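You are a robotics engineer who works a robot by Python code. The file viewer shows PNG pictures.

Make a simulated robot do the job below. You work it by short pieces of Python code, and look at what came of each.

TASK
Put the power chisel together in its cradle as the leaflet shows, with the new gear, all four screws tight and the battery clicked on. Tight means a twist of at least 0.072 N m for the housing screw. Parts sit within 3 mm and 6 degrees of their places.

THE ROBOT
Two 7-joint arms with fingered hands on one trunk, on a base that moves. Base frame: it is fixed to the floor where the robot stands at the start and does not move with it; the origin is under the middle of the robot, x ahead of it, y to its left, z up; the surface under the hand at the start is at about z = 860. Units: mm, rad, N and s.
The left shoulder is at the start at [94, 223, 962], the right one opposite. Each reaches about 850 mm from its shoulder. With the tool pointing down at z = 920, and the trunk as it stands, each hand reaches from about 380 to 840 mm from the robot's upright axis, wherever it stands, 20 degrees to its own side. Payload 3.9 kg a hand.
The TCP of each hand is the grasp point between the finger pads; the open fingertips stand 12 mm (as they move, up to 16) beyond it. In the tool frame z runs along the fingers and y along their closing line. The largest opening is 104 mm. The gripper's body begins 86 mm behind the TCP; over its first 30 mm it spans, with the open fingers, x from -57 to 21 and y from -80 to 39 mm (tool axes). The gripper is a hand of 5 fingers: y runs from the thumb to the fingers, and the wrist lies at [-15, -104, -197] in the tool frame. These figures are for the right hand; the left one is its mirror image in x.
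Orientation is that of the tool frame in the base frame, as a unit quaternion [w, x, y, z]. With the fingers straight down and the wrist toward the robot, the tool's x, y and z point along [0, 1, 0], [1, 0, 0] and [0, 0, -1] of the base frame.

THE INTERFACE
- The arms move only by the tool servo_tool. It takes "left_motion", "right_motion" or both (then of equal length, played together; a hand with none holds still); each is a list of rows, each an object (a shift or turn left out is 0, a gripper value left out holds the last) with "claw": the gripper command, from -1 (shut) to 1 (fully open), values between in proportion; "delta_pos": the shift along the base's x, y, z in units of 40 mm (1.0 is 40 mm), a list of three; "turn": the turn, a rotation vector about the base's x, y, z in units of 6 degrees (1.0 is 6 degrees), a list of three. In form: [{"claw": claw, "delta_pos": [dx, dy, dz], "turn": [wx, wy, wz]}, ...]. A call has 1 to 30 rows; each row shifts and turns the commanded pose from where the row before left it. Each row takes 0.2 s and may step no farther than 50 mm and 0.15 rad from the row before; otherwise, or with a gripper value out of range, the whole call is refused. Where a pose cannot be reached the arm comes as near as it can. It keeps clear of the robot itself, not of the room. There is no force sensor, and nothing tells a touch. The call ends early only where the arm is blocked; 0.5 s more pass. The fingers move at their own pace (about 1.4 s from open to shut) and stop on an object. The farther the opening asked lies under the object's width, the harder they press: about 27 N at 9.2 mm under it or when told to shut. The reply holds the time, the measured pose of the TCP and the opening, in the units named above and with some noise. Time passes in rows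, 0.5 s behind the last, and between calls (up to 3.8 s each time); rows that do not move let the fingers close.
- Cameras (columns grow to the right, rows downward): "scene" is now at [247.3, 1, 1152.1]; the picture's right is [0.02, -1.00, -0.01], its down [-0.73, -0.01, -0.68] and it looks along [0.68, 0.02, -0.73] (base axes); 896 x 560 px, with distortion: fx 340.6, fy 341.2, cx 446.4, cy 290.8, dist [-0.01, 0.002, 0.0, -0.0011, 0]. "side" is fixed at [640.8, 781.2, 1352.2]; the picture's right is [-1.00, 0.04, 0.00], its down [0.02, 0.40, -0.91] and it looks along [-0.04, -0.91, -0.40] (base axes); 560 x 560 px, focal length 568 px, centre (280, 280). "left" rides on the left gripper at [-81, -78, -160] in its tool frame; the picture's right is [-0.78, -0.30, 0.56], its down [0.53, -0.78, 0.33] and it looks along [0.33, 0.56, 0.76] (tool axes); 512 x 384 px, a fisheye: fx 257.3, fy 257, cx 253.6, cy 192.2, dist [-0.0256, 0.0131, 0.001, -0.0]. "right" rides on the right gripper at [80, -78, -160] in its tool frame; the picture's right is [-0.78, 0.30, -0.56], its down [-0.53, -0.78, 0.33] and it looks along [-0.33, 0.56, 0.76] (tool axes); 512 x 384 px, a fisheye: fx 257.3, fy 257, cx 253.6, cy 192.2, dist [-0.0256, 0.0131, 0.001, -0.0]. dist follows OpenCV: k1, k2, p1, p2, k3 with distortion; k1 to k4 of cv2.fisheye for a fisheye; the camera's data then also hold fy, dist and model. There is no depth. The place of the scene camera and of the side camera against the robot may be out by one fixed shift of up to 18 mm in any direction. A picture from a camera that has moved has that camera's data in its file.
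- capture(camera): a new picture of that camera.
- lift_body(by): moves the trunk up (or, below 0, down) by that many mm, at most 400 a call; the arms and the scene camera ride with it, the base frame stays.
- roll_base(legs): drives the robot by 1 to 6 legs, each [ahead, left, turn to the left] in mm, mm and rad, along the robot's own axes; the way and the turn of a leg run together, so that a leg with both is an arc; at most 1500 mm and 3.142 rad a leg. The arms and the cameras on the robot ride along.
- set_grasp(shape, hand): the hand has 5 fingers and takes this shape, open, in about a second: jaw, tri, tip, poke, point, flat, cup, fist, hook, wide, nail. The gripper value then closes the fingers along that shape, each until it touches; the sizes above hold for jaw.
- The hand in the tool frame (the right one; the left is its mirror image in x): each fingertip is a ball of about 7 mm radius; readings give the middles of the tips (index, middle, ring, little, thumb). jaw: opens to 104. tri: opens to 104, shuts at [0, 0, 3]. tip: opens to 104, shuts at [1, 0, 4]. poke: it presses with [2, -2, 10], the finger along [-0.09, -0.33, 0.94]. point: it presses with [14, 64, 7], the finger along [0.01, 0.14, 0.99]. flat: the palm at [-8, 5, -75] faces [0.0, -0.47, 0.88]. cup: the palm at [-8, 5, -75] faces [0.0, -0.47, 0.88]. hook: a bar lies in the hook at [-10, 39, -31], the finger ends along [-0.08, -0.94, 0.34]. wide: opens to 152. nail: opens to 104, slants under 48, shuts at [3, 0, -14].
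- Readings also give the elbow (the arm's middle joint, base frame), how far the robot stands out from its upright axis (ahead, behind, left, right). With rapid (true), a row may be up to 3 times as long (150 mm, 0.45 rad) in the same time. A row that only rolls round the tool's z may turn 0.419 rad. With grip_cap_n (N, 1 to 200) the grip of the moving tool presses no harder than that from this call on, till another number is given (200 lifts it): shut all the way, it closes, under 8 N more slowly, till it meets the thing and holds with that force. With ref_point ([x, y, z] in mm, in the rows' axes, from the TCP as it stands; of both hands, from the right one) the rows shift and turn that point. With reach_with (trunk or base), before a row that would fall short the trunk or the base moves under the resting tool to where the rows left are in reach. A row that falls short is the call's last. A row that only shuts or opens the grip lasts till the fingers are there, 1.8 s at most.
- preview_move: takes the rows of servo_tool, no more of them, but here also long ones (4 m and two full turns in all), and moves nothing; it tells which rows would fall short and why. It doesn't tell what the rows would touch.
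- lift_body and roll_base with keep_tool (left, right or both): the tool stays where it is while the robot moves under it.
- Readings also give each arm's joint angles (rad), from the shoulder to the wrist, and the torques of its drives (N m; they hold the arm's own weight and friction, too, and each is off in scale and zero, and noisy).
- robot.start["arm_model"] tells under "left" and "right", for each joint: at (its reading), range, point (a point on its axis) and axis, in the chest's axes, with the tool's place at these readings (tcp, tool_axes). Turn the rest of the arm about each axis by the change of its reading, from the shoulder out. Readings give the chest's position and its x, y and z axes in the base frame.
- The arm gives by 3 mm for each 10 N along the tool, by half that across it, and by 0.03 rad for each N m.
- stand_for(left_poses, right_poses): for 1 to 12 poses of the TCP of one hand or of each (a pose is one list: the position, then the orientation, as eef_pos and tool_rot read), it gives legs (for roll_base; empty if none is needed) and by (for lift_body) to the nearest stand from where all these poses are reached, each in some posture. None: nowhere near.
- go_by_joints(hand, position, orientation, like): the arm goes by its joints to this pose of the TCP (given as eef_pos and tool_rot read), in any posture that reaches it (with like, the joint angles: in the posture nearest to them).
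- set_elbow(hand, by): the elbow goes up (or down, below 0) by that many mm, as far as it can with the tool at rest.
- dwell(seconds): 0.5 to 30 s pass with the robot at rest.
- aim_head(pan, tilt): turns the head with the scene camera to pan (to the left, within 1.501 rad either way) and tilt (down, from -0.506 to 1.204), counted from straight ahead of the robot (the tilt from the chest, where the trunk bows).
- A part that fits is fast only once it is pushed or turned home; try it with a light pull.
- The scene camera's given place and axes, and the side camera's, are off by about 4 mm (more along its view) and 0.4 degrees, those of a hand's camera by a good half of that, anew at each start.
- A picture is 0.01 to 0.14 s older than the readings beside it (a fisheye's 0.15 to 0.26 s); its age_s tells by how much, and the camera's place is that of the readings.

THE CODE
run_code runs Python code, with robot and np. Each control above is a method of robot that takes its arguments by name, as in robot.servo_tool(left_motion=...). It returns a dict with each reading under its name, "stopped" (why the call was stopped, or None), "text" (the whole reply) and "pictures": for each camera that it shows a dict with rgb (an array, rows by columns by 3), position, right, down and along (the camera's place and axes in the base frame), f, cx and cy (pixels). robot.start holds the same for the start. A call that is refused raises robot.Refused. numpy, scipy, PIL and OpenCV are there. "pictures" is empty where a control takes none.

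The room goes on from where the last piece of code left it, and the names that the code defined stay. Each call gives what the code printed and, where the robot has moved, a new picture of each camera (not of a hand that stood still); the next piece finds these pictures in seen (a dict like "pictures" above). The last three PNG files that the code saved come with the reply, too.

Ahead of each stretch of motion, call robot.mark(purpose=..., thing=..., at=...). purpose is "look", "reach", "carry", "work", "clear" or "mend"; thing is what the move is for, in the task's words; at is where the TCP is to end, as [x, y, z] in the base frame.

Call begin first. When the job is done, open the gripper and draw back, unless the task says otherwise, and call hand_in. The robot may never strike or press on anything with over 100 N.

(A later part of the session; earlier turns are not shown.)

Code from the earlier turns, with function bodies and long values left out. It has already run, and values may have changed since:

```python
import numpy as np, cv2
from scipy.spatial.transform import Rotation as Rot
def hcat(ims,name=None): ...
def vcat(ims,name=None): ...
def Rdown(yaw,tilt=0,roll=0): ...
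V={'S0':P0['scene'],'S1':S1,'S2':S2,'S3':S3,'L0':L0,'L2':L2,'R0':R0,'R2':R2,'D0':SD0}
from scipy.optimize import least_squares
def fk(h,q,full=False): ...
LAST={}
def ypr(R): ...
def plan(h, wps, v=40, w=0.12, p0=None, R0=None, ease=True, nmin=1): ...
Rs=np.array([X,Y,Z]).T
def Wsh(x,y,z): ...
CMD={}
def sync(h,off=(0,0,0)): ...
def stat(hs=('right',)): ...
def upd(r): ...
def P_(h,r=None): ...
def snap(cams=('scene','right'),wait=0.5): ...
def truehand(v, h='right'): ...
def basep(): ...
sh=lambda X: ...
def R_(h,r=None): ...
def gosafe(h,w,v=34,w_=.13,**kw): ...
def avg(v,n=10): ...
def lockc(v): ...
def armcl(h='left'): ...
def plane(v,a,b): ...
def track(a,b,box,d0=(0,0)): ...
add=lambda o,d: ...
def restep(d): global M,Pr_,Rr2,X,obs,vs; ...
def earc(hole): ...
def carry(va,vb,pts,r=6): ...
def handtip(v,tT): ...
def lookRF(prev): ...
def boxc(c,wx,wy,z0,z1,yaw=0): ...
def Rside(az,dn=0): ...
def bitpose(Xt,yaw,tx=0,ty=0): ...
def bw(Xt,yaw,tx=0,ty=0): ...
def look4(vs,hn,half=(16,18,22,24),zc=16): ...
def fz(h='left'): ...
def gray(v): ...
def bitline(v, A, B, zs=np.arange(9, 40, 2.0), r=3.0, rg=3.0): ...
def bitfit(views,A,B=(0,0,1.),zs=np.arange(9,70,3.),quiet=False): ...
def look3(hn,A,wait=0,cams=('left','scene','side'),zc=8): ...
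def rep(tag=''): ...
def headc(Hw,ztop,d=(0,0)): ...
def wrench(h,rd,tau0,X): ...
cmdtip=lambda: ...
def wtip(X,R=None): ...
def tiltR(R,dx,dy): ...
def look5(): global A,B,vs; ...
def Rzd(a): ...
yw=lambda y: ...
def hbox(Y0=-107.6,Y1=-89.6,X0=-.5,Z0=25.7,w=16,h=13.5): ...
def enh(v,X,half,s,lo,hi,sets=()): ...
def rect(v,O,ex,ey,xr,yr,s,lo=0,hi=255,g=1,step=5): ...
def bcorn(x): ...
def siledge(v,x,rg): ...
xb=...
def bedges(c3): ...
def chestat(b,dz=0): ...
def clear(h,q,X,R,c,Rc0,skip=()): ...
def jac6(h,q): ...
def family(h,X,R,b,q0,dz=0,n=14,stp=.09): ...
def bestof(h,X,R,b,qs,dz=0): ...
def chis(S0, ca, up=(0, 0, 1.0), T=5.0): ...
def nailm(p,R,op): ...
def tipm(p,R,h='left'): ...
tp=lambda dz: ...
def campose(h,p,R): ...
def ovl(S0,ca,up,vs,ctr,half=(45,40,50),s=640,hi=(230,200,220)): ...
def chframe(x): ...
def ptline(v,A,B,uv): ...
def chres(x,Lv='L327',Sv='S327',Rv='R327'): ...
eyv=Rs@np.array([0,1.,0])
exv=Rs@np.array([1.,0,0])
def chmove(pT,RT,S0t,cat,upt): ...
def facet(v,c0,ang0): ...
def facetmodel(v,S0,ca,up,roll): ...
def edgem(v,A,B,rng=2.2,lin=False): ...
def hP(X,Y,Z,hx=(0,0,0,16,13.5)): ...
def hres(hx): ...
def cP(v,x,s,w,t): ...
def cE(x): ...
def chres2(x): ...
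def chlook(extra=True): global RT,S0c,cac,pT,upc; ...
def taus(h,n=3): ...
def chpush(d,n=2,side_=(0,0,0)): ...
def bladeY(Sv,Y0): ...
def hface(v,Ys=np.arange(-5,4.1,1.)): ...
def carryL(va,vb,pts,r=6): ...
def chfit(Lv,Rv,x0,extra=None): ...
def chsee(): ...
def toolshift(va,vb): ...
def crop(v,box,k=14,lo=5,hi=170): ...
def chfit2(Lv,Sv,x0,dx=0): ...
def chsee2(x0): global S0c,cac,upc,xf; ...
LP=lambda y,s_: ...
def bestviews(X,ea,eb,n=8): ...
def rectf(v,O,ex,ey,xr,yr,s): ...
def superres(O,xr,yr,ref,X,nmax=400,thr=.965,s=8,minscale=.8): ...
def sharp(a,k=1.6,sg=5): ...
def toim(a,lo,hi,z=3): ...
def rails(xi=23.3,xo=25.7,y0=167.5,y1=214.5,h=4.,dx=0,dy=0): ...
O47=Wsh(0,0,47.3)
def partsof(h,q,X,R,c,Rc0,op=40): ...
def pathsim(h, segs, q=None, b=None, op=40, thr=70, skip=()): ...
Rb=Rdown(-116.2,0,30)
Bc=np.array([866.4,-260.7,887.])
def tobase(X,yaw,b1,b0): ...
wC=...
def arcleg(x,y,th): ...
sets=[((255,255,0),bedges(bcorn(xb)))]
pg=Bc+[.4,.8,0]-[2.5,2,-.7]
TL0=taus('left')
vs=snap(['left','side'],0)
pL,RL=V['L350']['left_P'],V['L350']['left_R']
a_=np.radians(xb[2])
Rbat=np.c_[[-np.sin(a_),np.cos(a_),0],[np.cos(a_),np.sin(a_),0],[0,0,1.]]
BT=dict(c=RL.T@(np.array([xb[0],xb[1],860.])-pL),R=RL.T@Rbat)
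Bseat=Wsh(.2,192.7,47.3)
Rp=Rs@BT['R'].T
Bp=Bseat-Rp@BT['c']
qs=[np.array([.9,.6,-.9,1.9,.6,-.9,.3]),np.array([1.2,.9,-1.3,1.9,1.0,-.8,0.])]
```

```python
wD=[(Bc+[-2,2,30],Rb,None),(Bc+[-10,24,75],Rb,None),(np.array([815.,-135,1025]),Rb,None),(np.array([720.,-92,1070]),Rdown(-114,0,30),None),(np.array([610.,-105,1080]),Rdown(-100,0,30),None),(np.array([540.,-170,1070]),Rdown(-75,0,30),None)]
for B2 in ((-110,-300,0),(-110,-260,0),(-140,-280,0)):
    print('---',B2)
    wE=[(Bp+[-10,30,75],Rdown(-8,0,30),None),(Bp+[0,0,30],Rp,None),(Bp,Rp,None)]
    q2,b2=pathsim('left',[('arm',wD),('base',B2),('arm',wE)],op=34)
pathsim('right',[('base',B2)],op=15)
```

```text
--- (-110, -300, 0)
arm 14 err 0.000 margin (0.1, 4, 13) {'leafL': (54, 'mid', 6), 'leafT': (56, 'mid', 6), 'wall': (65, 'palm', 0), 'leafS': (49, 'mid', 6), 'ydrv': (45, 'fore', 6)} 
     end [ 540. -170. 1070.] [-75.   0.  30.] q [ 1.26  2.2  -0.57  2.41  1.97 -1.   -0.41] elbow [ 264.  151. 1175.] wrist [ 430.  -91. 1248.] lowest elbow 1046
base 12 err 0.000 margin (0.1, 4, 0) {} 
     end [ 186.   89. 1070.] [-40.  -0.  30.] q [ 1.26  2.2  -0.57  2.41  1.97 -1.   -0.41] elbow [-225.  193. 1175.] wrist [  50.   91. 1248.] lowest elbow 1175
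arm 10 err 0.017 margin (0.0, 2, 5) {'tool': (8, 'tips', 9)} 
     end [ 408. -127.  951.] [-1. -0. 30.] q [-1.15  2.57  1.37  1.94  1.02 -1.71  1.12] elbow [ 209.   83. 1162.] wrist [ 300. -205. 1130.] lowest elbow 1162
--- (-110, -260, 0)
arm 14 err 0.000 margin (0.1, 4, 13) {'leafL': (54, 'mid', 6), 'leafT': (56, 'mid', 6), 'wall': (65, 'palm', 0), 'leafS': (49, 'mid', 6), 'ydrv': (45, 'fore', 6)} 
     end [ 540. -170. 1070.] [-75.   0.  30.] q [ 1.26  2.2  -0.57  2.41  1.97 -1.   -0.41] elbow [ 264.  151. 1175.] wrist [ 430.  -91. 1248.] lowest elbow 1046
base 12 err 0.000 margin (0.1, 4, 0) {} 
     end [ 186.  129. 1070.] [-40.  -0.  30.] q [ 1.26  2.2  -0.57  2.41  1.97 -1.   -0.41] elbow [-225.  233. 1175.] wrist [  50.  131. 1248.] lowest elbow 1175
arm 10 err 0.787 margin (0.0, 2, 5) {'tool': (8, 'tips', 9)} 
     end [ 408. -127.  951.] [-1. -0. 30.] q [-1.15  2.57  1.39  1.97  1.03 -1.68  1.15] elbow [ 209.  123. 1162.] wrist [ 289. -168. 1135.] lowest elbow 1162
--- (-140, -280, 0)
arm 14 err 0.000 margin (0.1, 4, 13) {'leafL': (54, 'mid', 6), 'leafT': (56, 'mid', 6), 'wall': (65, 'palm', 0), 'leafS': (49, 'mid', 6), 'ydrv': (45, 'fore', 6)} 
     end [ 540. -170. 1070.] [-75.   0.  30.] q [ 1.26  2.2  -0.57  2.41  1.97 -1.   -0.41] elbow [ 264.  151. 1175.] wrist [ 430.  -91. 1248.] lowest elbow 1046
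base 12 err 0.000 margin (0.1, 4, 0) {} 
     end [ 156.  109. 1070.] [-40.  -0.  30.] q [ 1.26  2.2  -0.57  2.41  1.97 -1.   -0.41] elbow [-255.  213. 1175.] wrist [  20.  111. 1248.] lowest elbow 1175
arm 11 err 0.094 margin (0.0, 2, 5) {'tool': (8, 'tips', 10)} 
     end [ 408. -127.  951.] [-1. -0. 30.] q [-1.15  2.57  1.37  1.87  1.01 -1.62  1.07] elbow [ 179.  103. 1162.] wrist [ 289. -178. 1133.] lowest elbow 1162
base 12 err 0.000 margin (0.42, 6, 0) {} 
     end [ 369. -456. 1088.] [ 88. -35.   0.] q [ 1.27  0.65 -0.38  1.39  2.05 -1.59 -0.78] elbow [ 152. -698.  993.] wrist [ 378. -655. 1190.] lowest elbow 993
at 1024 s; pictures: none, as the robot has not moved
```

```python
wD=[(Bc+[-2,2,30],Rb,None),(Bc+[-10,24,75],Rb,None),(np.array([815.,-135,1025]),Rb,None),(np.array([720.,-92,1070]),Rdown(-112,0,30),None),(np.array([635.,-110,1075]),Rdown(-102,0,30),None)]
for B2 in ((-110,-300,0),(-110,-330,0),(-130,-330,-.15)):
    print('---',B2)
    wE=[(np.array([370.,10,1055]),Rdown(-28,0,30),None),(Bp+[-3,20,70],Rdown(-5,0,30),None),(Bp+[0,0,30],Rp,None),(Bp,Rp,None)]
    q2,b2=pathsim('left',[('arm',wD),('base',B2),('arm',wE)],op=34)
```

```text
--- (-110, -300, 0)
arm 11 err 0.000 margin (0.34, 6, 5) {'leafL': (52, 'mid', 7), 'leafT': (54, 'mid', 7), 'wall': (64, 'palm', 0), 'leafS': (49, 'mid', 6), 'ydrv': (44, 'fore', 6)} 
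     end [ 635. -110. 1075.] [-102.    0.   30.] q [ 1.45  1.94 -0.85  1.84  2.23 -1.32 -1.31] elbow [ 338.  148. 1121.] wrist [ 573.   10. 1253.] lowest elbow 1045
base 12 err 0.000 margin (0.63, 2, 11) {} 
     end [ 229.  193. 1075.] [-67.  -0.  30.] q [ 1.45  1.94 -0.85  1.84  2.23 -1.32 -1.31] elbow [-163.  233. 1121.] wrist [ 109.  255. 1253.] lowest elbow 1121
arm 11 err 0.000 margin (0.0, 6, 7) {'tool': (8, 'tips', 10)} 
     end [ 408. -127.  951.] [-1. -0. 30.] q [ 1.62  0.55 -1.34  1.92  0.75 -1.98  0.91] elbow [ 224.   75. 1067.] wrist [ 302. -211. 1129.] lowest elbow 1043
--- (-110, -330, 0)
arm 11 err 0.000 margin (0.34, 6, 5) {'leafL': (52, 'mid', 7), 'leafT': (54, 'mid', 7), 'wall': (64, 'palm', 0), 'leafS': (49, 'mid', 6), 'ydrv': (44, 'fore', 6)} 
     end [ 635. -110. 1075.] [-102.    0.   30.] q [ 1.45  1.94 -0.85  1.84  2.23 -1.32 -1.31] elbow [ 338.  148. 1121.] wrist [ 573.   10. 1253.] lowest elbow 1045
base 12 err 0.000 margin (0.63, 2, 11) {} 
     end [ 229.  163. 1075.] [-67.  -0.  30.] q [ 1.45  1.94 -0.85  1.84  2.23 -1.32 -1.31] elbow [-163.  203. 1121.] wrist [ 109.  225. 1253.] lowest elbow 1121
arm 11 err 0.000 margin (0.0, 6, 7) {'tool': (8, 'tips', 10)} 
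     end [ 408. -127.  951.] [-1. -0. 30.] q [ 1.56  0.63 -1.26  1.96  0.71 -1.97  0.83] elbow [ 209.   67. 1052.] wrist [ 302. -211. 1129.] lowest elbow 1040
--- (-130, -330, -0.15)
arm 11 err 0.000 margin (0.34, 6, 5) {'leafL': (52, 'mid', 7), 'leafT': (54, 'mid', 7), 'wall': (64, 'palm', 0), 'leafS': (49, 'mid', 6), 'ydrv': (44, 'fore', 6)} 
     end [ 635. -110. 1075.] [-102.    0.   30.] q [ 1.45  1.94 -0.85  1.84  2.23 -1.32 -1.31] elbow [ 338.  148. 1121.] wrist [ 573.   10. 1253.] lowest elbow 1045
base 12 err 0.000 margin (0.63, 2, 11) {} 
     end [ 279.  107. 1075.] [-75.  -0.  30.] q [ 1.45  1.94 -0.85  1.84  2.23 -1.32 -1.31] elbow [-102.  205. 1121.] wrist [ 169.  186. 1253.] lowest elbow 1121
arm 11 err 0.000 margin (0.0, 6, 7) {'tool': (8, 'tips', 10)} 
     end [ 408. -127.  951.] [-1. -0. 30.] q [ 1.57  0.82 -1.26  2.02  0.75 -1.97  0.86] elbow [ 214.   71. 1059.] wrist [ 302. -211. 1129.] lowest elbow 1032
at 1024 s; pictures: none, as the robot has not moved
```

```python
stat(['left']); print(LAST['left_elbow'],basep())
B2=(-110,-320,0)
wE=[(np.array([370.,10,1055]),Rdown(-28,0,30),None),(Bp+[-3,20,70],Rdown(-5,0,30),None),(Bp+[0,0,30],Rp,None),(Bp,Rp,None)]
qm,bm=pathsim('left',[('arm',wD),('base',B2)],op=34)
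c,Rc0=chestat(B2,0); f_=fk('left',qm); pm_,Rm_=Rc0@f_[0]+c,Rc0@f_[1]
for o in family('left',pm_,Rm_,B2,qm,n=8):
    if o['k']>=0:
        print('k',o['k'],o['m'],o['j'],o['el'],o['q'].round(2)); pathsim('left',[('arm',wE)],q=o['q'],b=B2,op=34)
```

```text
left t 1023.8 [ 865.24 -262.61  885.88] ypr [-116.21   -0.1    30.01] open 37.3 q [ 1.35  0.99 -0.88  0.79  1.88 -1.36 -1.92] m-c [ 0.94 -0.71 -1.82]
[542.6, -52.7, 1029.8] [  74.2  -318.3    -0.61]
arm 11 err 0.000 margin (0.34, 6, 5) {'leafL': (52, 'mid', 7), 'leafT': (54, 'mid', 7), 'wall': (64, 'palm', 0), 'leafS': (49, 'mid', 6), 'ydrv': (44, 'fore', 6)} 
     end [ 635. -110. 1075.] [-102.    0.   30.] q [ 1.45  1.94 -0.85  1.84  2.23 -1.32 -1.31] elbow [ 338.  148. 1121.] wrist [ 573.   10. 1253.] lowest elbow 1045
base 12 err 0.000 margin (0.63, 2, 11) {} 
     end [ 229.  173. 1075.] [-67.  -0.  30.] q [ 1.45  1.94 -0.85  1.84  2.23 -1.32 -1.31] elbow [-163.  213. 1121.] wrist [ 109.  235. 1253.] lowest elbow 1121
k 0 0.63 2 [-163.  213. 1121.] [ 1.45  1.94 -0.85  1.84  2.23 -1.32 -1.31]
arm 11 err 0.000 margin (0.0, 6, 7) {'tool': (8, 'tips', 10)} 
     end [ 408. -127.  951.] [-1. -0. 30.] q [ 1.58  0.6  -1.29  1.95  0.73 -1.97  0.86] elbow [ 214.   70. 1057.] wrist [ 302. -211. 1129.] lowest elbow 1041
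k 1 0.64 6 [-154.  217. 1105.] [ 1.58  1.9  -0.93  1.84  2.18 -1.37 -1.28]
arm 11 err 0.000 margin (0.0, 6, 8) {'tool': (8, 'tips', 10)} 
     end [ 408. -127.  951.] [-1. -0. 30.] q [ 1.58  0.6  -1.29  1.95  0.73 -1.97  0.86] elbow [ 214.   70. 1057.] wrist [ 302. -211. 1129.] lowest elbow 1057
k 2 0.59 6 [-147.  219. 1091.] [ 1.72  1.87 -1.02  1.84  2.14 -1.42 -1.24]
arm 11 err 0.000 margin (0.0, 6, 9) {'tool': (8, 'tips', 10)} 
     end [ 408. -127.  951.] [-1. -0. 30.] q [ 1.58  0.6  -1.29  1.95  0.73 -1.97  0.86] elbow [ 214.   70. 1057.] wrist [ 302. -211. 1129.] lowest elbow 1057
k 3 0.55 6 [-139.  221. 1079.] [ 1.86  1.85 -1.11  1.84  2.1  -1.46 -1.22]
arm 11 err 0.000 margin (0.05, 6, 9) {'tool': (8, 'tips', 10)} 
     end [ 408. -127.  951.] [-1. -0. 30.] q [ 1.66  0.62 -1.38  1.95  0.79 -1.92  0.91] elbow [ 213.   74. 1078.] wrist [ 302. -211. 1129.] lowest elbow 1078
k 4 0.51 6 [-131.  223. 1069.] [ 2.    1.84 -1.21  1.84  2.07 -1.5  -1.2 ]
arm 11 err 0.000 margin (0.12, 6, 9) {'tool': (8, 'tips', 10)} 
     end [ 408. -127.  951.] [-1. -0. 30.] q [ 1.76  0.63 -1.5   1.95  0.86 -1.86  0.97] elbow [ 211.   77. 1101.] wrist [ 302. -211. 1129.] lowest elbow 1075
k 5 0.47 6 [-124.  224. 1060.] [ 2.14  1.82 -1.31  1.84  2.04 -1.53 -1.18]
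arm 11 err 0.000 margin (0.18, 6, 9) {'tool': (8, 'tips', 10)} 
     end [ 408. -127.  951.] [-1. -0. 30.] q [ 1.85  0.63 -1.61  1.95  0.92 -1.8   1.02] elbow [ 208.   77. 1125.] wrist [ 302. -211. 1129.] lowest elbow 1067
k 6 0.44 6 [-117.  224. 1052.] [ 2.28  1.82 -1.42  1.84  2.01 -1.57 -1.16]
arm 11 err 0.000 margin (0.25, 6, 9) {'tool': (8, 'tips', 10)} 
     end [ 408. -127.  951.] [-1. -0. 30.] q [ 1.94  0.62 -1.72  1.95  0.98 -1.74  1.07] elbow [ 205.   76. 1148.] wrist [ 302. -211. 1129.] lowest elbow 1060
k 7 0.41 6 [-110.  224. 1044.] [ 2.41  1.81 -1.53  1.84  1.99 -1.6  -1.15]
arm 11 err 0.000 margin (0.32, 6, 9) {'tool': (8, 'tips', 10)} 
     end [ 408. -127.  951.] [-1. -0. 30.] q [ 2.03  0.61 -1.83  1.95  1.04 -1.67  1.12] elbow [ 200.   72. 1171.] wrist [ 302. -211. 1129.] lowest elbow 1053
at 1024 s; pictures: none, as the robot has not moved
```

```python
for o in family('left',P_('left'),R_('left'),basep(),np.array(LAST['left_joint angles']),n=8):
    if o['k'] in (2,4,5,6,7):
        print('k',o['k'],o['m'],o['j'],o['cl'],o['el'],o['q'].round(2)); pathsim('left',[('arm',wD),('base',B2),('arm',wE)],q=o['q'],op=34)
```

```text
k 2 0.72 6 (59, 'leafS', 'fore') [ 543.  -48. 1048.] [ 1.47  1.02 -1.15  0.78  2.07 -1.29 -1.95]
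arm 11 err 0.000 margin (0.39, 6, 5) {'leafL': (52, 'mid', 7), 'leafT': (54, 'mid', 7), 'wall': (64, 'palm', 0), 'leafS': (49, 'index', 6), 'ydrv': (48, 'fore', 6)} 
     end [ 635. -110. 1075.] [-102.    0.   30.] q [ 1.76  1.87 -1.05  1.84  2.12 -1.43 -1.24] elbow [ 357.  143. 1087.] wrist [ 573.   10. 1253.] lowest elbow 1063
base 12 err 0.000 margin (0.58, 6, 11) {} 
     end [ 229.  173. 1075.] [-67.  -0.  30.] q [ 1.76  1.87 -1.05  1.84  2.12 -1.43 -1.24] elbow [-144.  220. 1087.] wrist [ 109.  235. 1253.] lowest elbow 1087
arm 11 err 0.000 margin (0.01, 6, 9) {'tool': (8, 'tips', 10)} 
     end [ 408. -127.  951.] [-1. -0. 30.] q [ 1.6   0.61 -1.3   1.95  0.74 -1.97  0.87] elbow [ 214.   71. 1061.] wrist [ 302. -211. 1129.] lowest elbow 1061
k 4 0.62 5 (60, 'leafS', 'fore') [ 544.  -45. 1066.] [ 1.59  1.04 -1.43  0.78  2.25 -1.23 -1.99]
arm 11 err 0.000 margin (0.4, 6, 7) {'leafL': (52, 'mid', 7), 'leafT': (54, 'mid', 7), 'wall': (64, 'palm', 0), 'leafS': (49, 'index', 6), 'ydrv': (52, 'fore', 6)} 
     end [ 635. -110. 1075.] [-102.    0.   30.] q [ 2.07  1.83 -1.26  1.84  2.05 -1.52 -1.19] elbow [ 372.  136. 1065.] wrist [ 573.   10. 1253.] lowest elbow 1065
base 12 err 0.000 margin (0.49, 6, 0) {} 
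     end [ 229.  173. 1075.] [-67.  -0.  30.] q [ 2.07  1.83 -1.26  1.84  2.05 -1.52 -1.19] elbow [-128.  223. 1065.] wrist [ 109.  235. 1253.] lowest elbow 1065
arm 11 err 0.000 margin (0.15, 6, 9) {'tool': (8, 'tips', 10)} 
     end [ 408. -127.  951.] [-1. -0. 30.] q [ 1.8   0.63 -1.55  1.95  0.89 -1.83  1.  ] elbow [ 209.   77. 1113.] wrist [ 302. -211. 1129.] lowest elbow 1071
k 5 0.53 5 (60, 'leafS', 'fore') [ 544.  -45. 1075.] [ 1.65  1.04 -1.57  0.78  2.34 -1.2  -2.02]
arm 11 err 0.000 margin (0.39, 6, 8) {'leafL': (52, 'mid', 7), 'leafT': (54, 'mid', 7), 'wall': (64, 'palm', 0), 'leafS': (49, 'index', 6), 'ydrv': (53, 'fore', 7)} 
     end [ 635. -110. 1075.] [-102.    0.   30.] q [ 2.22  1.82 -1.38  1.84  2.02 -1.55 -1.17] elbow [ 379.  132. 1055.] wrist [ 573.   10. 1253.] lowest elbow 1055
base 12 err 0.000 margin (0.45, 6, 0) {} 
     end [ 229.  173. 1075.] [-67.  -0.  30.] q [ 2.22  1.82 -1.38  1.84  2.02 -1.55 -1.17] elbow [-120.  224. 1055.] wrist [ 109.  235. 1253.] lowest elbow 1055
arm 11 err 0.000 margin (0.22, 6, 9) {'tool': (8, 'tips', 10)} 
     end [ 408. -127.  951.] [-1. -0. 30.] q [ 1.91  0.63 -1.68  1.95  0.96 -1.76  1.06] elbow [ 206.   76. 1139.] wrist [ 302. -211. 1129.] lowest elbow 1063
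k 6 0.44 5 (60, 'leafS', 'fore') [ 544.  -46. 1084.] [ 1.72  1.04 -1.7   0.78  2.43 -1.18 -2.04]
arm 11 err 0.000 margin (0.38, 6, 8) {'leafL': (52, 'mid', 7), 'leafT': (54, 'mid', 7), 'wall': (64, 'palm', 0), 'leafS': (49, 'index', 6), 'ydrv': (54, 'fore', 7)} 
     end [ 635. -110. 1075.] [-102.    0.   30.] q [ 2.38  1.81 -1.5   1.84  1.99 -1.59 -1.15] elbow [ 386.  128. 1046.] wrist [ 573.   10. 1253.] lowest elbow 1046
base 12 err 0.000 margin (0.42, 6, 11) {} 
     end [ 229.  173. 1075.] [-67.  -0.  30.] q [ 2.38  1.81 -1.5   1.84  1.99 -1.59 -1.15] elbow [-112.  224. 1046.] wrist [ 109.  235. 1253.] lowest elbow 1046
arm 11 err 0.000 margin (0.3, 6, 9) {'tool': (8, 'tips', 10)} 
     end [ 408. -127.  951.] [-1. -0. 30.] q [ 2.01  0.61 -1.8   1.95  1.02 -1.68  1.11] elbow [ 202.   73. 1166.] wrist [ 302. -211. 1129.] lowest elbow 1055
k 7 0.34 5 (60, 'leafS', 'fore') [ 545.  -47. 1093.] [ 1.78  1.03 -1.84  0.78  2.52 -1.16 -2.07]
arm 11 err 0.000 margin (0.37, 6, 8) {'leafL': (52, 'mid', 7), 'leafT': (54, 'mid', 7), 'wall': (64, 'palm', 0), 'leafS': (49, 'index', 6), 'ydrv': (54, 'fore', 7)} 
     end [ 635. -110. 1075.] [-102.    0.   30.] q [ 2.54  1.81 -1.63  1.84  1.96 -1.63 -1.13] elbow [ 393.  123. 1037.] wrist [ 573.   10. 1253.] lowest elbow 1037
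base 12 err 0.000 margin (0.38, 6, 11) {} 
     end [ 229.  173. 1075.] [-67.  -0.  30.] q [ 2.54  1.81 -1.63  1.84  1.96 -1.63 -1.13] elbow [-103.  224. 1037.] wrist [ 109.  235. 1253.] lowest elbow 1037
arm 11 err 0.000 margin (0.38, 4, 3) {'tool': (8, 'tips', 10)} 
     end [ 408. -127.  951.] [-1. -0. 30.] q [ 2.12  0.59 -1.93  1.95  1.09 -1.6   1.16] elbow [ 196.   66. 1193.] wrist [ 302. -211. 1129.] lowest elbow 1047
at 1024 s; pictures: none, as the robot has not moved
```

```python
robot.mark(purpose='carry',thing='battery',at=[408,-127,951])
upd(robot.set_elbow(hand='left',by=54)); print(LAST['left_elbow'],LAST['left_opening'])
pathsim('left',[('arm',wD)],op=34)
gosafe('left',wD,v=34,w_=.12); stat(['left']); print(LAST['left_elbow'],armcl('left'),LAST['left_fingertips'])
pathsim('left',[('base',B2),('arm',wE)],op=34); pathsim('right',[('base',B2)],op=15)
vs=snap(['left','side'],0)
```

```text
[542.7, -43.7, 1082.3] 35.6
arm 11 err 0.000 margin (0.38, 6, 8) {'leafL': (52, 'mid', 7), 'leafT': (54, 'mid', 7), 'wall': (64, 'palm', 0), 'leafS': (49, 'mid', 6), 'ydrv': (53, 'fore', 7)} 
     end [ 635. -110. 1075.] [-102.    0.   30.] q [ 2.36  1.81 -1.48  1.84  2.   -1.59 -1.15] elbow [ 385.  128. 1047.] wrist [ 573.   10. 1253.] lowest elbow 1047
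rows 14 err [ 1.52  0.05 -0.3 ] [-0.09 -0.32 -0.08] meas-cmd [ 1.52  0.05 -0.3 ] [-0.09 -0.32 -0.08]
left t 1028.6 [ 636.52 -109.95 1074.7 ] ypr [-102.08   -0.02   30.33] open 35.6 q [ 2.29  1.81 -1.41  1.83  2.01 -1.58 -1.17] m-c [ 1.52  0.05 -0.3 ]
[382.4, 127.2, 1047.8] [(80, 'ydrv', 'fore'), (90, 'rdrv', 'fore')] [[-7.7, 26.5, 4.5], [8.7, 25.3, 3.9], [24.7, -5.2, -65.2], [37.1, -6.0, -69.9], [-0.2, -29.1, 3.0]]
base 12 err 0.000 margin (0.42, 6, 0) {} 
     end [ 228.  176. 1073.] [-67.   0.  30.] q [ 2.29  1.82 -1.41  1.83  2.01 -1.58 -1.17] elbow [-115.  225. 1046.] wrist [ 108.  238. 1251.] lowest elbow 1046
arm 11 err 0.000 margin (0.24, 6, 9) {'tool': (8, 'tips', 10)} 
     end [ 408. -127.  951.] [-1. -0. 30.] q [ 1.96  0.62 -1.72  1.95  1.   -1.74  1.07] elbow [ 206.   76. 1146.] wrist [ 302. -211. 1129.] lowest elbow 1054
base 12 err 0.000 margin (0.42, 6, 11) {} 
     end [ 400. -495. 1088.] [ 88. -35.  -0.] q [ 1.29  0.65 -0.38  1.39  2.05 -1.59 -0.77] elbow [ 185. -737.  990.] wrist [ 409. -694. 1190.] lowest elbow 990
views ['L351', 'D351']
at 1029 s; pictures: scene, left, side
```

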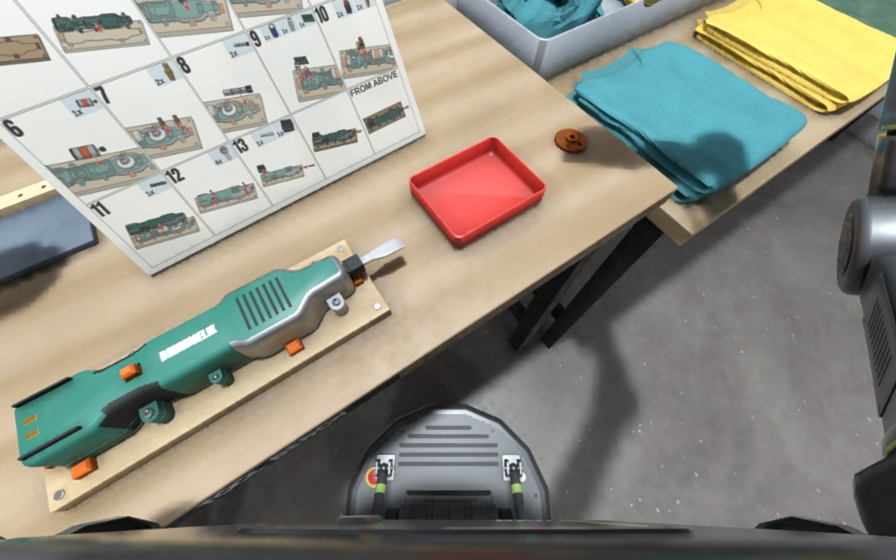

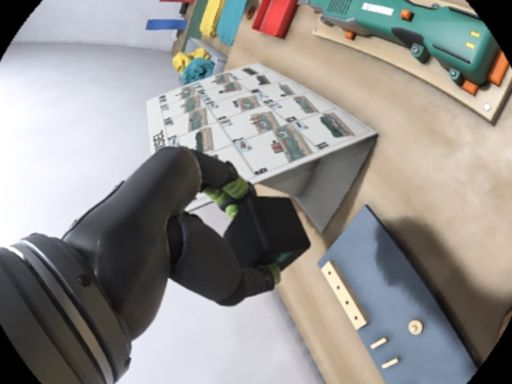

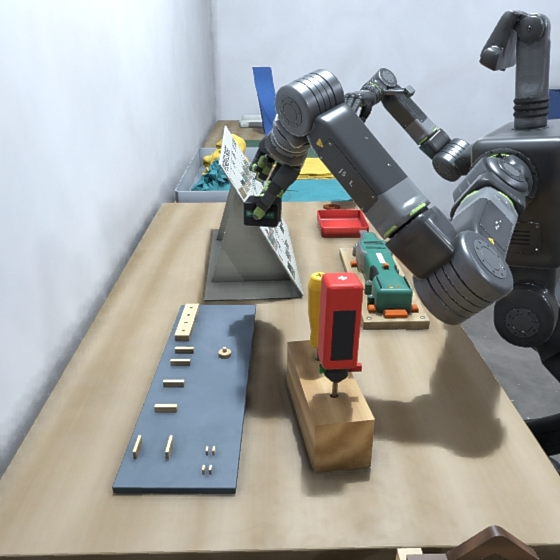

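```python
leg=arcleg(*B2); print(leg)
upd(robot.roll_base(legs=[leg])); sync('left'); sync('right'); print(basep()); stat(['left'])
vs=snap(['scene'],0); avg(vs[0],10); lockc(vs[0])
wE=[(np.array([370.,10,1055]),Rdown(-28,0,30),None),(Bp+[-3,14,62],Rdown(-4,0,30),None),(Bp+[0,0,24],Rp,None)]
pathsim('left',[('arm',wE)],op=34)
print(robot.preview_move(left_motion=plan('left',wE,32,.12,p0=CMD['left'][0],R0=CMD['left'][1]))['text'][:160])
sets=[((255,255,0),rails(23.85,25.85,170.5,215,4.5,.55))]
enh(vs[0],Wsh(0,191,47),55,800,5,230,sets).save('/tmp/a.png')
```

```text
[-177.90509531953424, -58.0068808496811, 0.613]
[-108.5  -321.     -0.01]
left t 1031.4 [ 234.75  173.39 1072.97] ypr [-67.62  -0.01  29.98] open 35.4 q [ 2.29  1.81 -1.41  1.83  2.02 -1.58 -1.17] m-c [0. 0. 0.]
views ['S352']
S352 2 holes; px before [-0.1  0.1  0.4 -0.1] after [-0.2  0.1  0.2 -0. ]
[ 0.06  0.03 -0.13 -0.   -0.    0.  ]
arm 10 err 0.000 margin (0.23, 6, 9) {'tool': (32, 'tips', 9)} 
     end [ 408. -127.  975.] [-1. -0. 30.] q [ 2.    0.63 -1.69  1.95  1.04 -1.77  1.04] elbow [ 207.   77. 1157.] wrist [ 302. -211. 1153.] lowest elbow 1055
every row is in reach
left fingertips at the last pose, as now bent (base frame): [[433.0, -131.0, 968.0], [435.0, -116.0, 977.0], [404.0, -136.0, 1044.0], [404
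at 1031 s; pictures: scene, right, left, side, a.png
```

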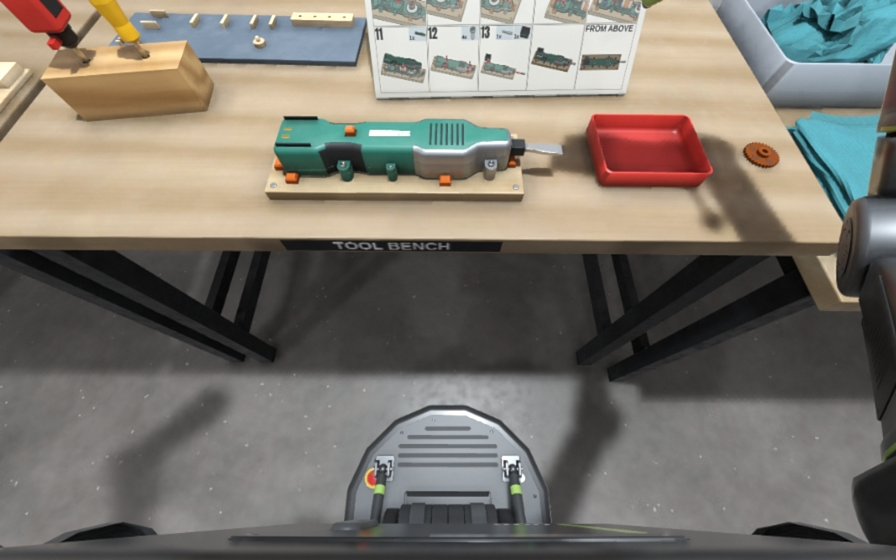

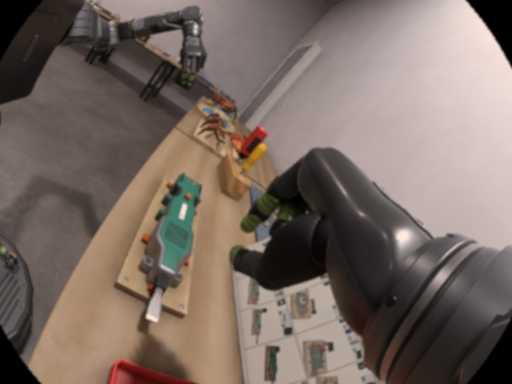

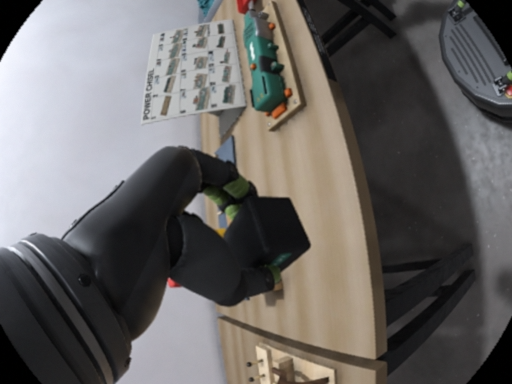

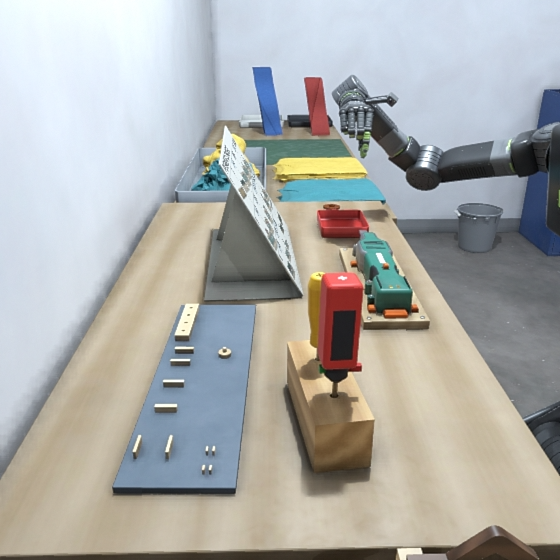

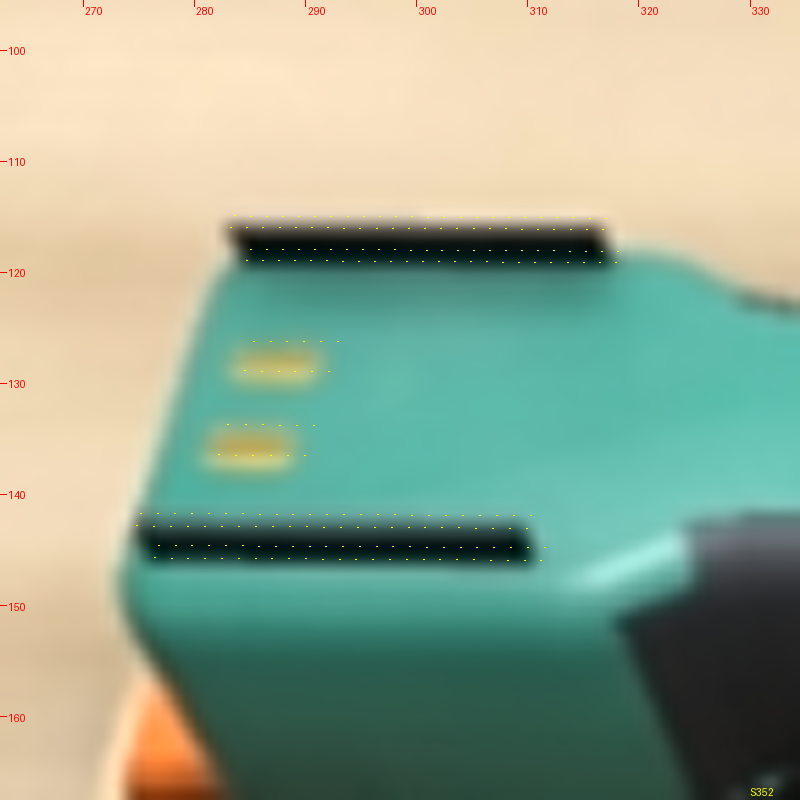

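```python
vD=snap(['side','right'],0)
for v in vD: avg(v,12)
gosafe('left',wE,v=32,w_=.12); stat(['left']); print(LAST['left_elbow'])
vs=snap(['scene','left','side','right'],0.5)
for v in vs: avg(v,12)
for v in (vs[0],vs[1],vs[3]): lockc(v)
def batbox(c,R,W=44.5,L=52.6,H=37.8):
    P=np.array([c+R@[s1*W/2,s2*L/2,z*H] for z in (0,1) for s1,s2 in ((1,1),(-1,1),(-1,-1),(1,-1))]); return P
pT,RT=truehand(vs[1],'left'); cb,Rbb=pT+RT@BT['c'],RT@BT['R']; print(sh(cb).round(2),np.degrees(Rot.from_matrix(Rs.T@Rbb).as_rotvec()).round(2))
sets=[((255,255,0),bedges(batbox(cb,Rbb))),((0,255,255),rails(23.85,25.85,170.8,215.3,4.5,-.35))]
c_=Wsh(0,191,72)
vcat([hcat([enh(vs[1],c_,62,900,0,170,sets),enh(vs[0],c_,62,900,0,200,sets)]),hcat([enh(vs[2],c_,62,900,0,170,sets),enh(vs[3],c_,70,900,0,170,sets)])]).save('/tmp/a.png')
```

```text
views ['D353', 'R353']
rows 14 err [-0.8   1.66  1.  ] [ 0.07  0.26 -0.1 ] meas-cmd [-0.8   1.66  1.  ] [ 0.07  0.26 -0.1 ]
left t 1035.4 [ 407.63 -125.43  976.18] ypr [-1.2   0.17 30.08] open 35.5 q [ 2.01  0.64 -1.68  1.96  1.05 -1.78  1.04] m-c [-0.8   1.66  1.  ]
[207.0, 78.9, 1154.9]
views ['S354', 'L354', 'D354', 'R354']
S354 2 holes; px before [ 0.1 -0.1  0.2  0.1] after [-0.  -0.   0.1  0. ]
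[ 0.04  0.01 -0.02  0.   -0.   -0.  ]
L354 1 holes; px before [-0.9  0. ] after [-0. -0.]
[-0.56  0.02  0.19 -0.    0.   -0.  ]
R354 2 holes; px before [ 0.7 -0.2  0.5  0. ] after [ 0.1 -0.1 -0.   0.1]
[ 0.41 -0.03  0.27  0.   -0.   -0.  ]
[ -0.32 194.98  72.97] [ 0.11  0.25 -0.08]
at 1036 s; pictures: scene, left, side, a.png
```

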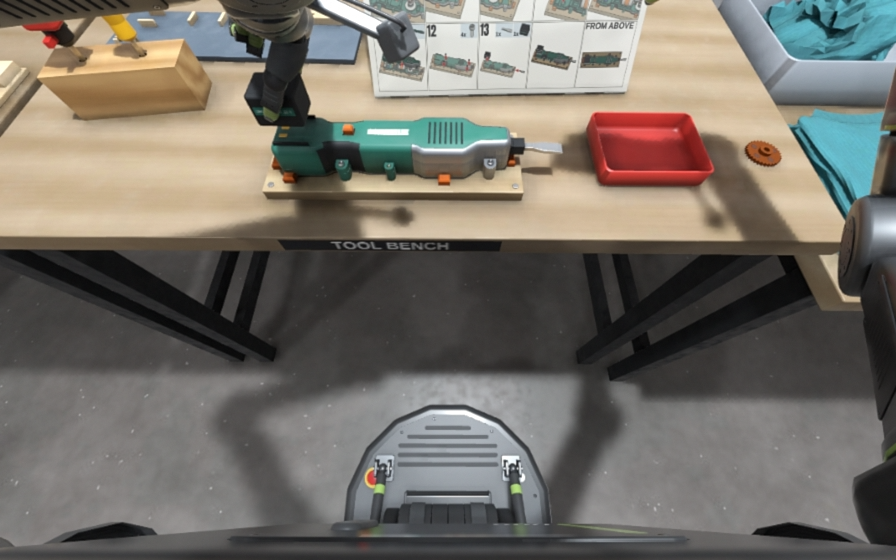

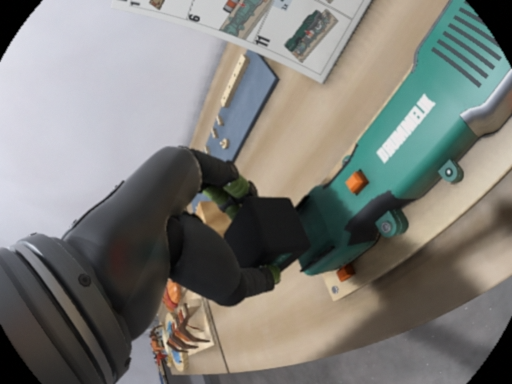

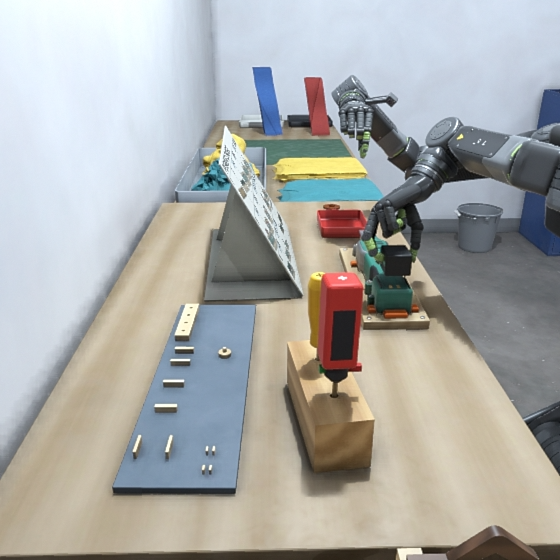

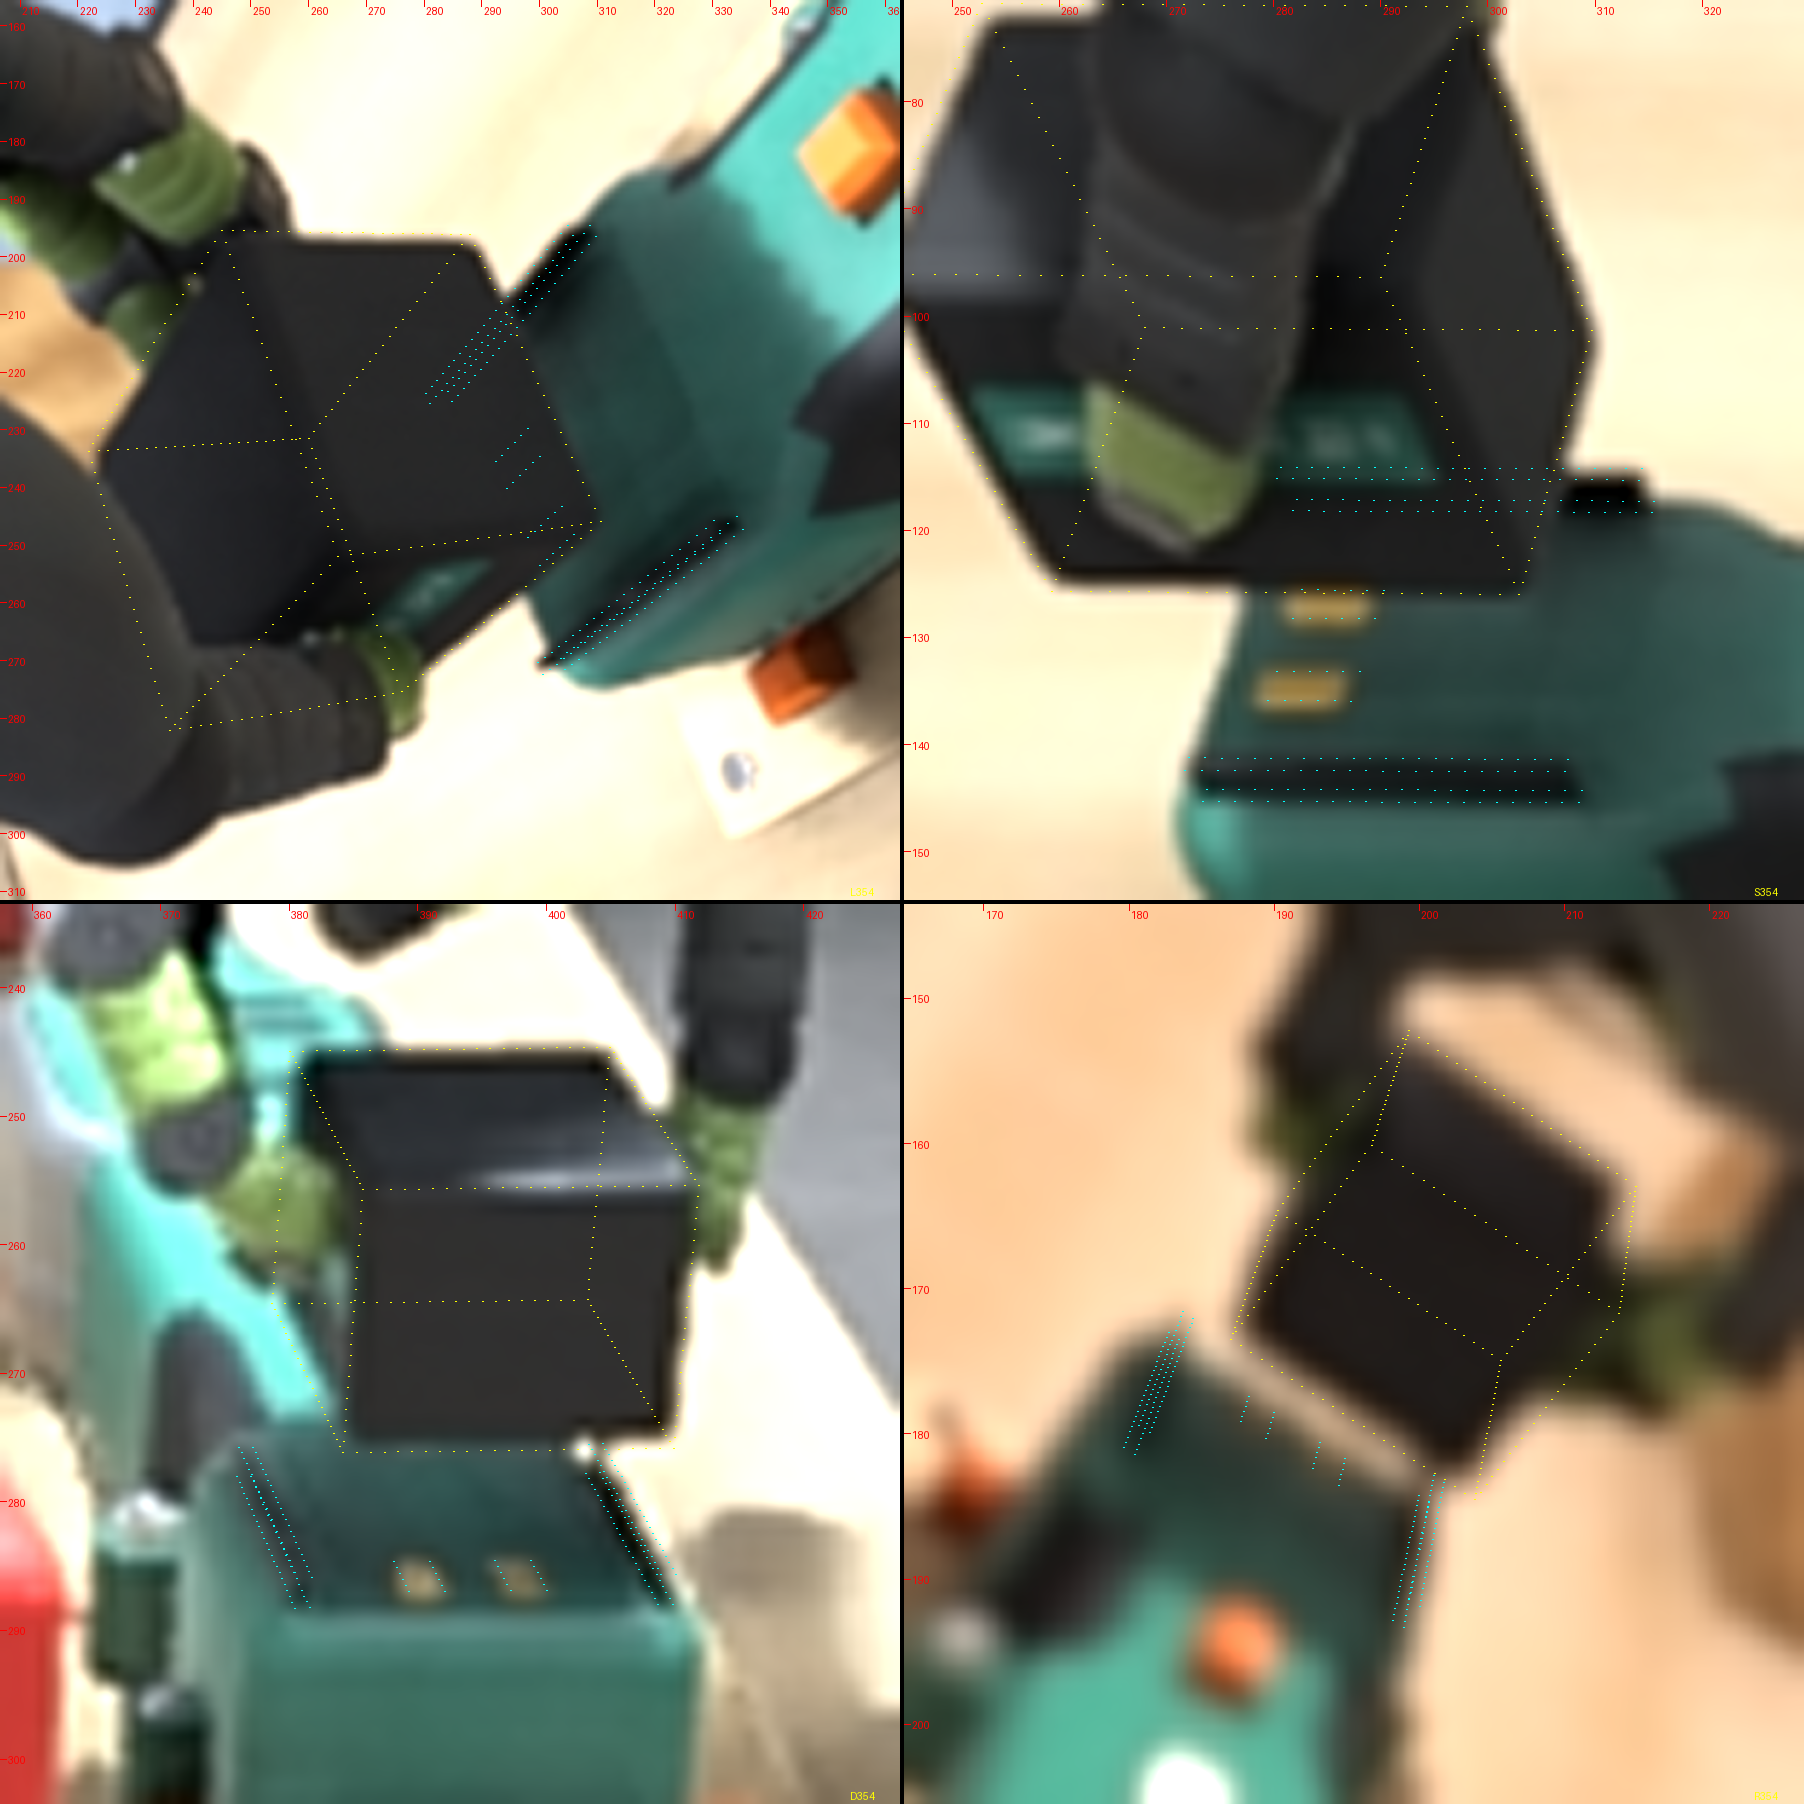

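```python
def bP(x,a,b,z):
    R=Rs@Rot.from_rotvec(np.radians(x[3:6])).as_matrix(); return Wsh(*x[:3])+R@np.array([a*x[6]/2,b*x[7]/2,z*x[8]])
BE={'L':[((1,-1,.05),(1,-1,.55)),((.9,-1,0),(.65,-1,0)),((-1,-.1,0),(-1,.7,0)),((1,.6,1),(1,.9,1)),((.5,1,1),(.85,1,1)),((-.9,-1,0),(.3,-1,0))],
    'S':[((-1,.85,0),(-1,.2,0)),((-1,-.2,0),(-1,-.85,0)),((-1,1,.1),(-1,1,.8)),((-.8,1,1),(.8,1,1)),((1,.9,1),(1,.55,1)),((1,-1,.1),(1,-1,.85)),((.85,-1,0),(.1,-1,0))],
    'D':[((-.8,-1,1),(.3,-1,1)),((-1,-.85,1),(-1,0,1)),((-1,1,.1),(-1,1,.55)),((.8,1,0),(-.4,1,0)),((1,1,.1),(1,1,.5)),((1,-.3,0),(1,.7,0))]}
def batfit(vs,x0,fix=None,skip=()):
    x=np.array(x0,float); E=[(v,a,b) for v in vs for i,(a,b) in enumerate(BE[v[0]]) if (v[0],i) not in skip]
    for it in range(2):
        ob=[edgem(v,bP(x,*a),bP(x,*b),1.8 if it==0 else 1.) for v,a,b in E]
        def f_(y):
            return np.r_[[ptline(v,bP(y,*a),bP(y,*b),o[0])/(.3 if v[0]!='D' else .5) for (v,a,b),o in zip(E,ob)],(y[6:9]-np.array(x0[6:9]))/(fix or 1.),(y[3:6]-np.array(x0[3:6]))/1.5,(y[:3]-np.array(x0[:3]))/3]
        s=least_squares(f_,x,loss='soft_l1'); x=s.x
    print(x.round(2)); print(np.sqrt(np.diag(np.linalg.inv(s.jac.T@s.jac))).round(2)); print([(e[0][0],round(float(r),1),o[2]) for e,r,o in zip(E,s.fun,ob)]); return x
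xB=batfit(['L354','S354','D354'],[-.3,195,73,0,0,0,44.5,52.6,37.8])
ims=[rect(v,O47,eyv,-exv,(160,228),(-36,36),8,5,hi) for v,hi in (('S347',220),('S348',220),('L354',130))]
hcat(ims).save('/tmp/a.png')
def gold(v):
    a=rectf(v,O47+[0,0,.3],eyv,-exv,(196,218),(-14,14),10); g=a[...,0]-a[...,2]*.5-a[...,1]*.5; out=[]
    for sl in (slice(0,140),slice(140,280)):
        w=np.clip(g[sl]-(.5*g[sl].max()+.5*np.median(g[sl])),0,None); ys,xs=np.mgrid[sl,0:g.shape[1]]; out.append((-(14-(w*ys).sum()/w.sum()/10),196+(w*xs).sum()/w.sum()/10))
    return np.mean(out,0).round(2)
for v in ('S239','S326','S347','S348','S352','L348','D353'): print(v,gold(v))
```

```text
[ -1.32 193.88  73.45  -0.06   0.12  -1.69  43.64  52.84  36.79]
[0.3  0.4  0.36 0.83 0.91 0.74 0.35 0.4  0.48]
[('L', -0.4, 120), ('L', 1.0, 114), ('L', -0.0, 121), ('L', -0.6, 69), ('L', 0.9, 10), ('L', 0.5, 8), ('S', -0.8, 168), ('S', 0.5, 47), ('S', 0.2, 161), ('S', -1.1, 130), ('S', -0.5, 129), ('S', 0.3, 150), ('S', -0.5, 151), ('D', 0.4, 192), ('D', 0.6, 164), ('D', 0.5, 182), ('D', -0.3, 42), ('D', -1.1, 43), ('D', -0.1, 92)]
S239 [  0.33 207.1 ]
S326 [  0.65 206.96]
S347 [ -0.29 207.07]
S348 [ -0.23 207.27]
S352 [ -1.07 207.3 ]
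L348 [  0.38 208.36]
D353 [  0.11 208.6 ]
at 1036 s; pictures: a.png
```

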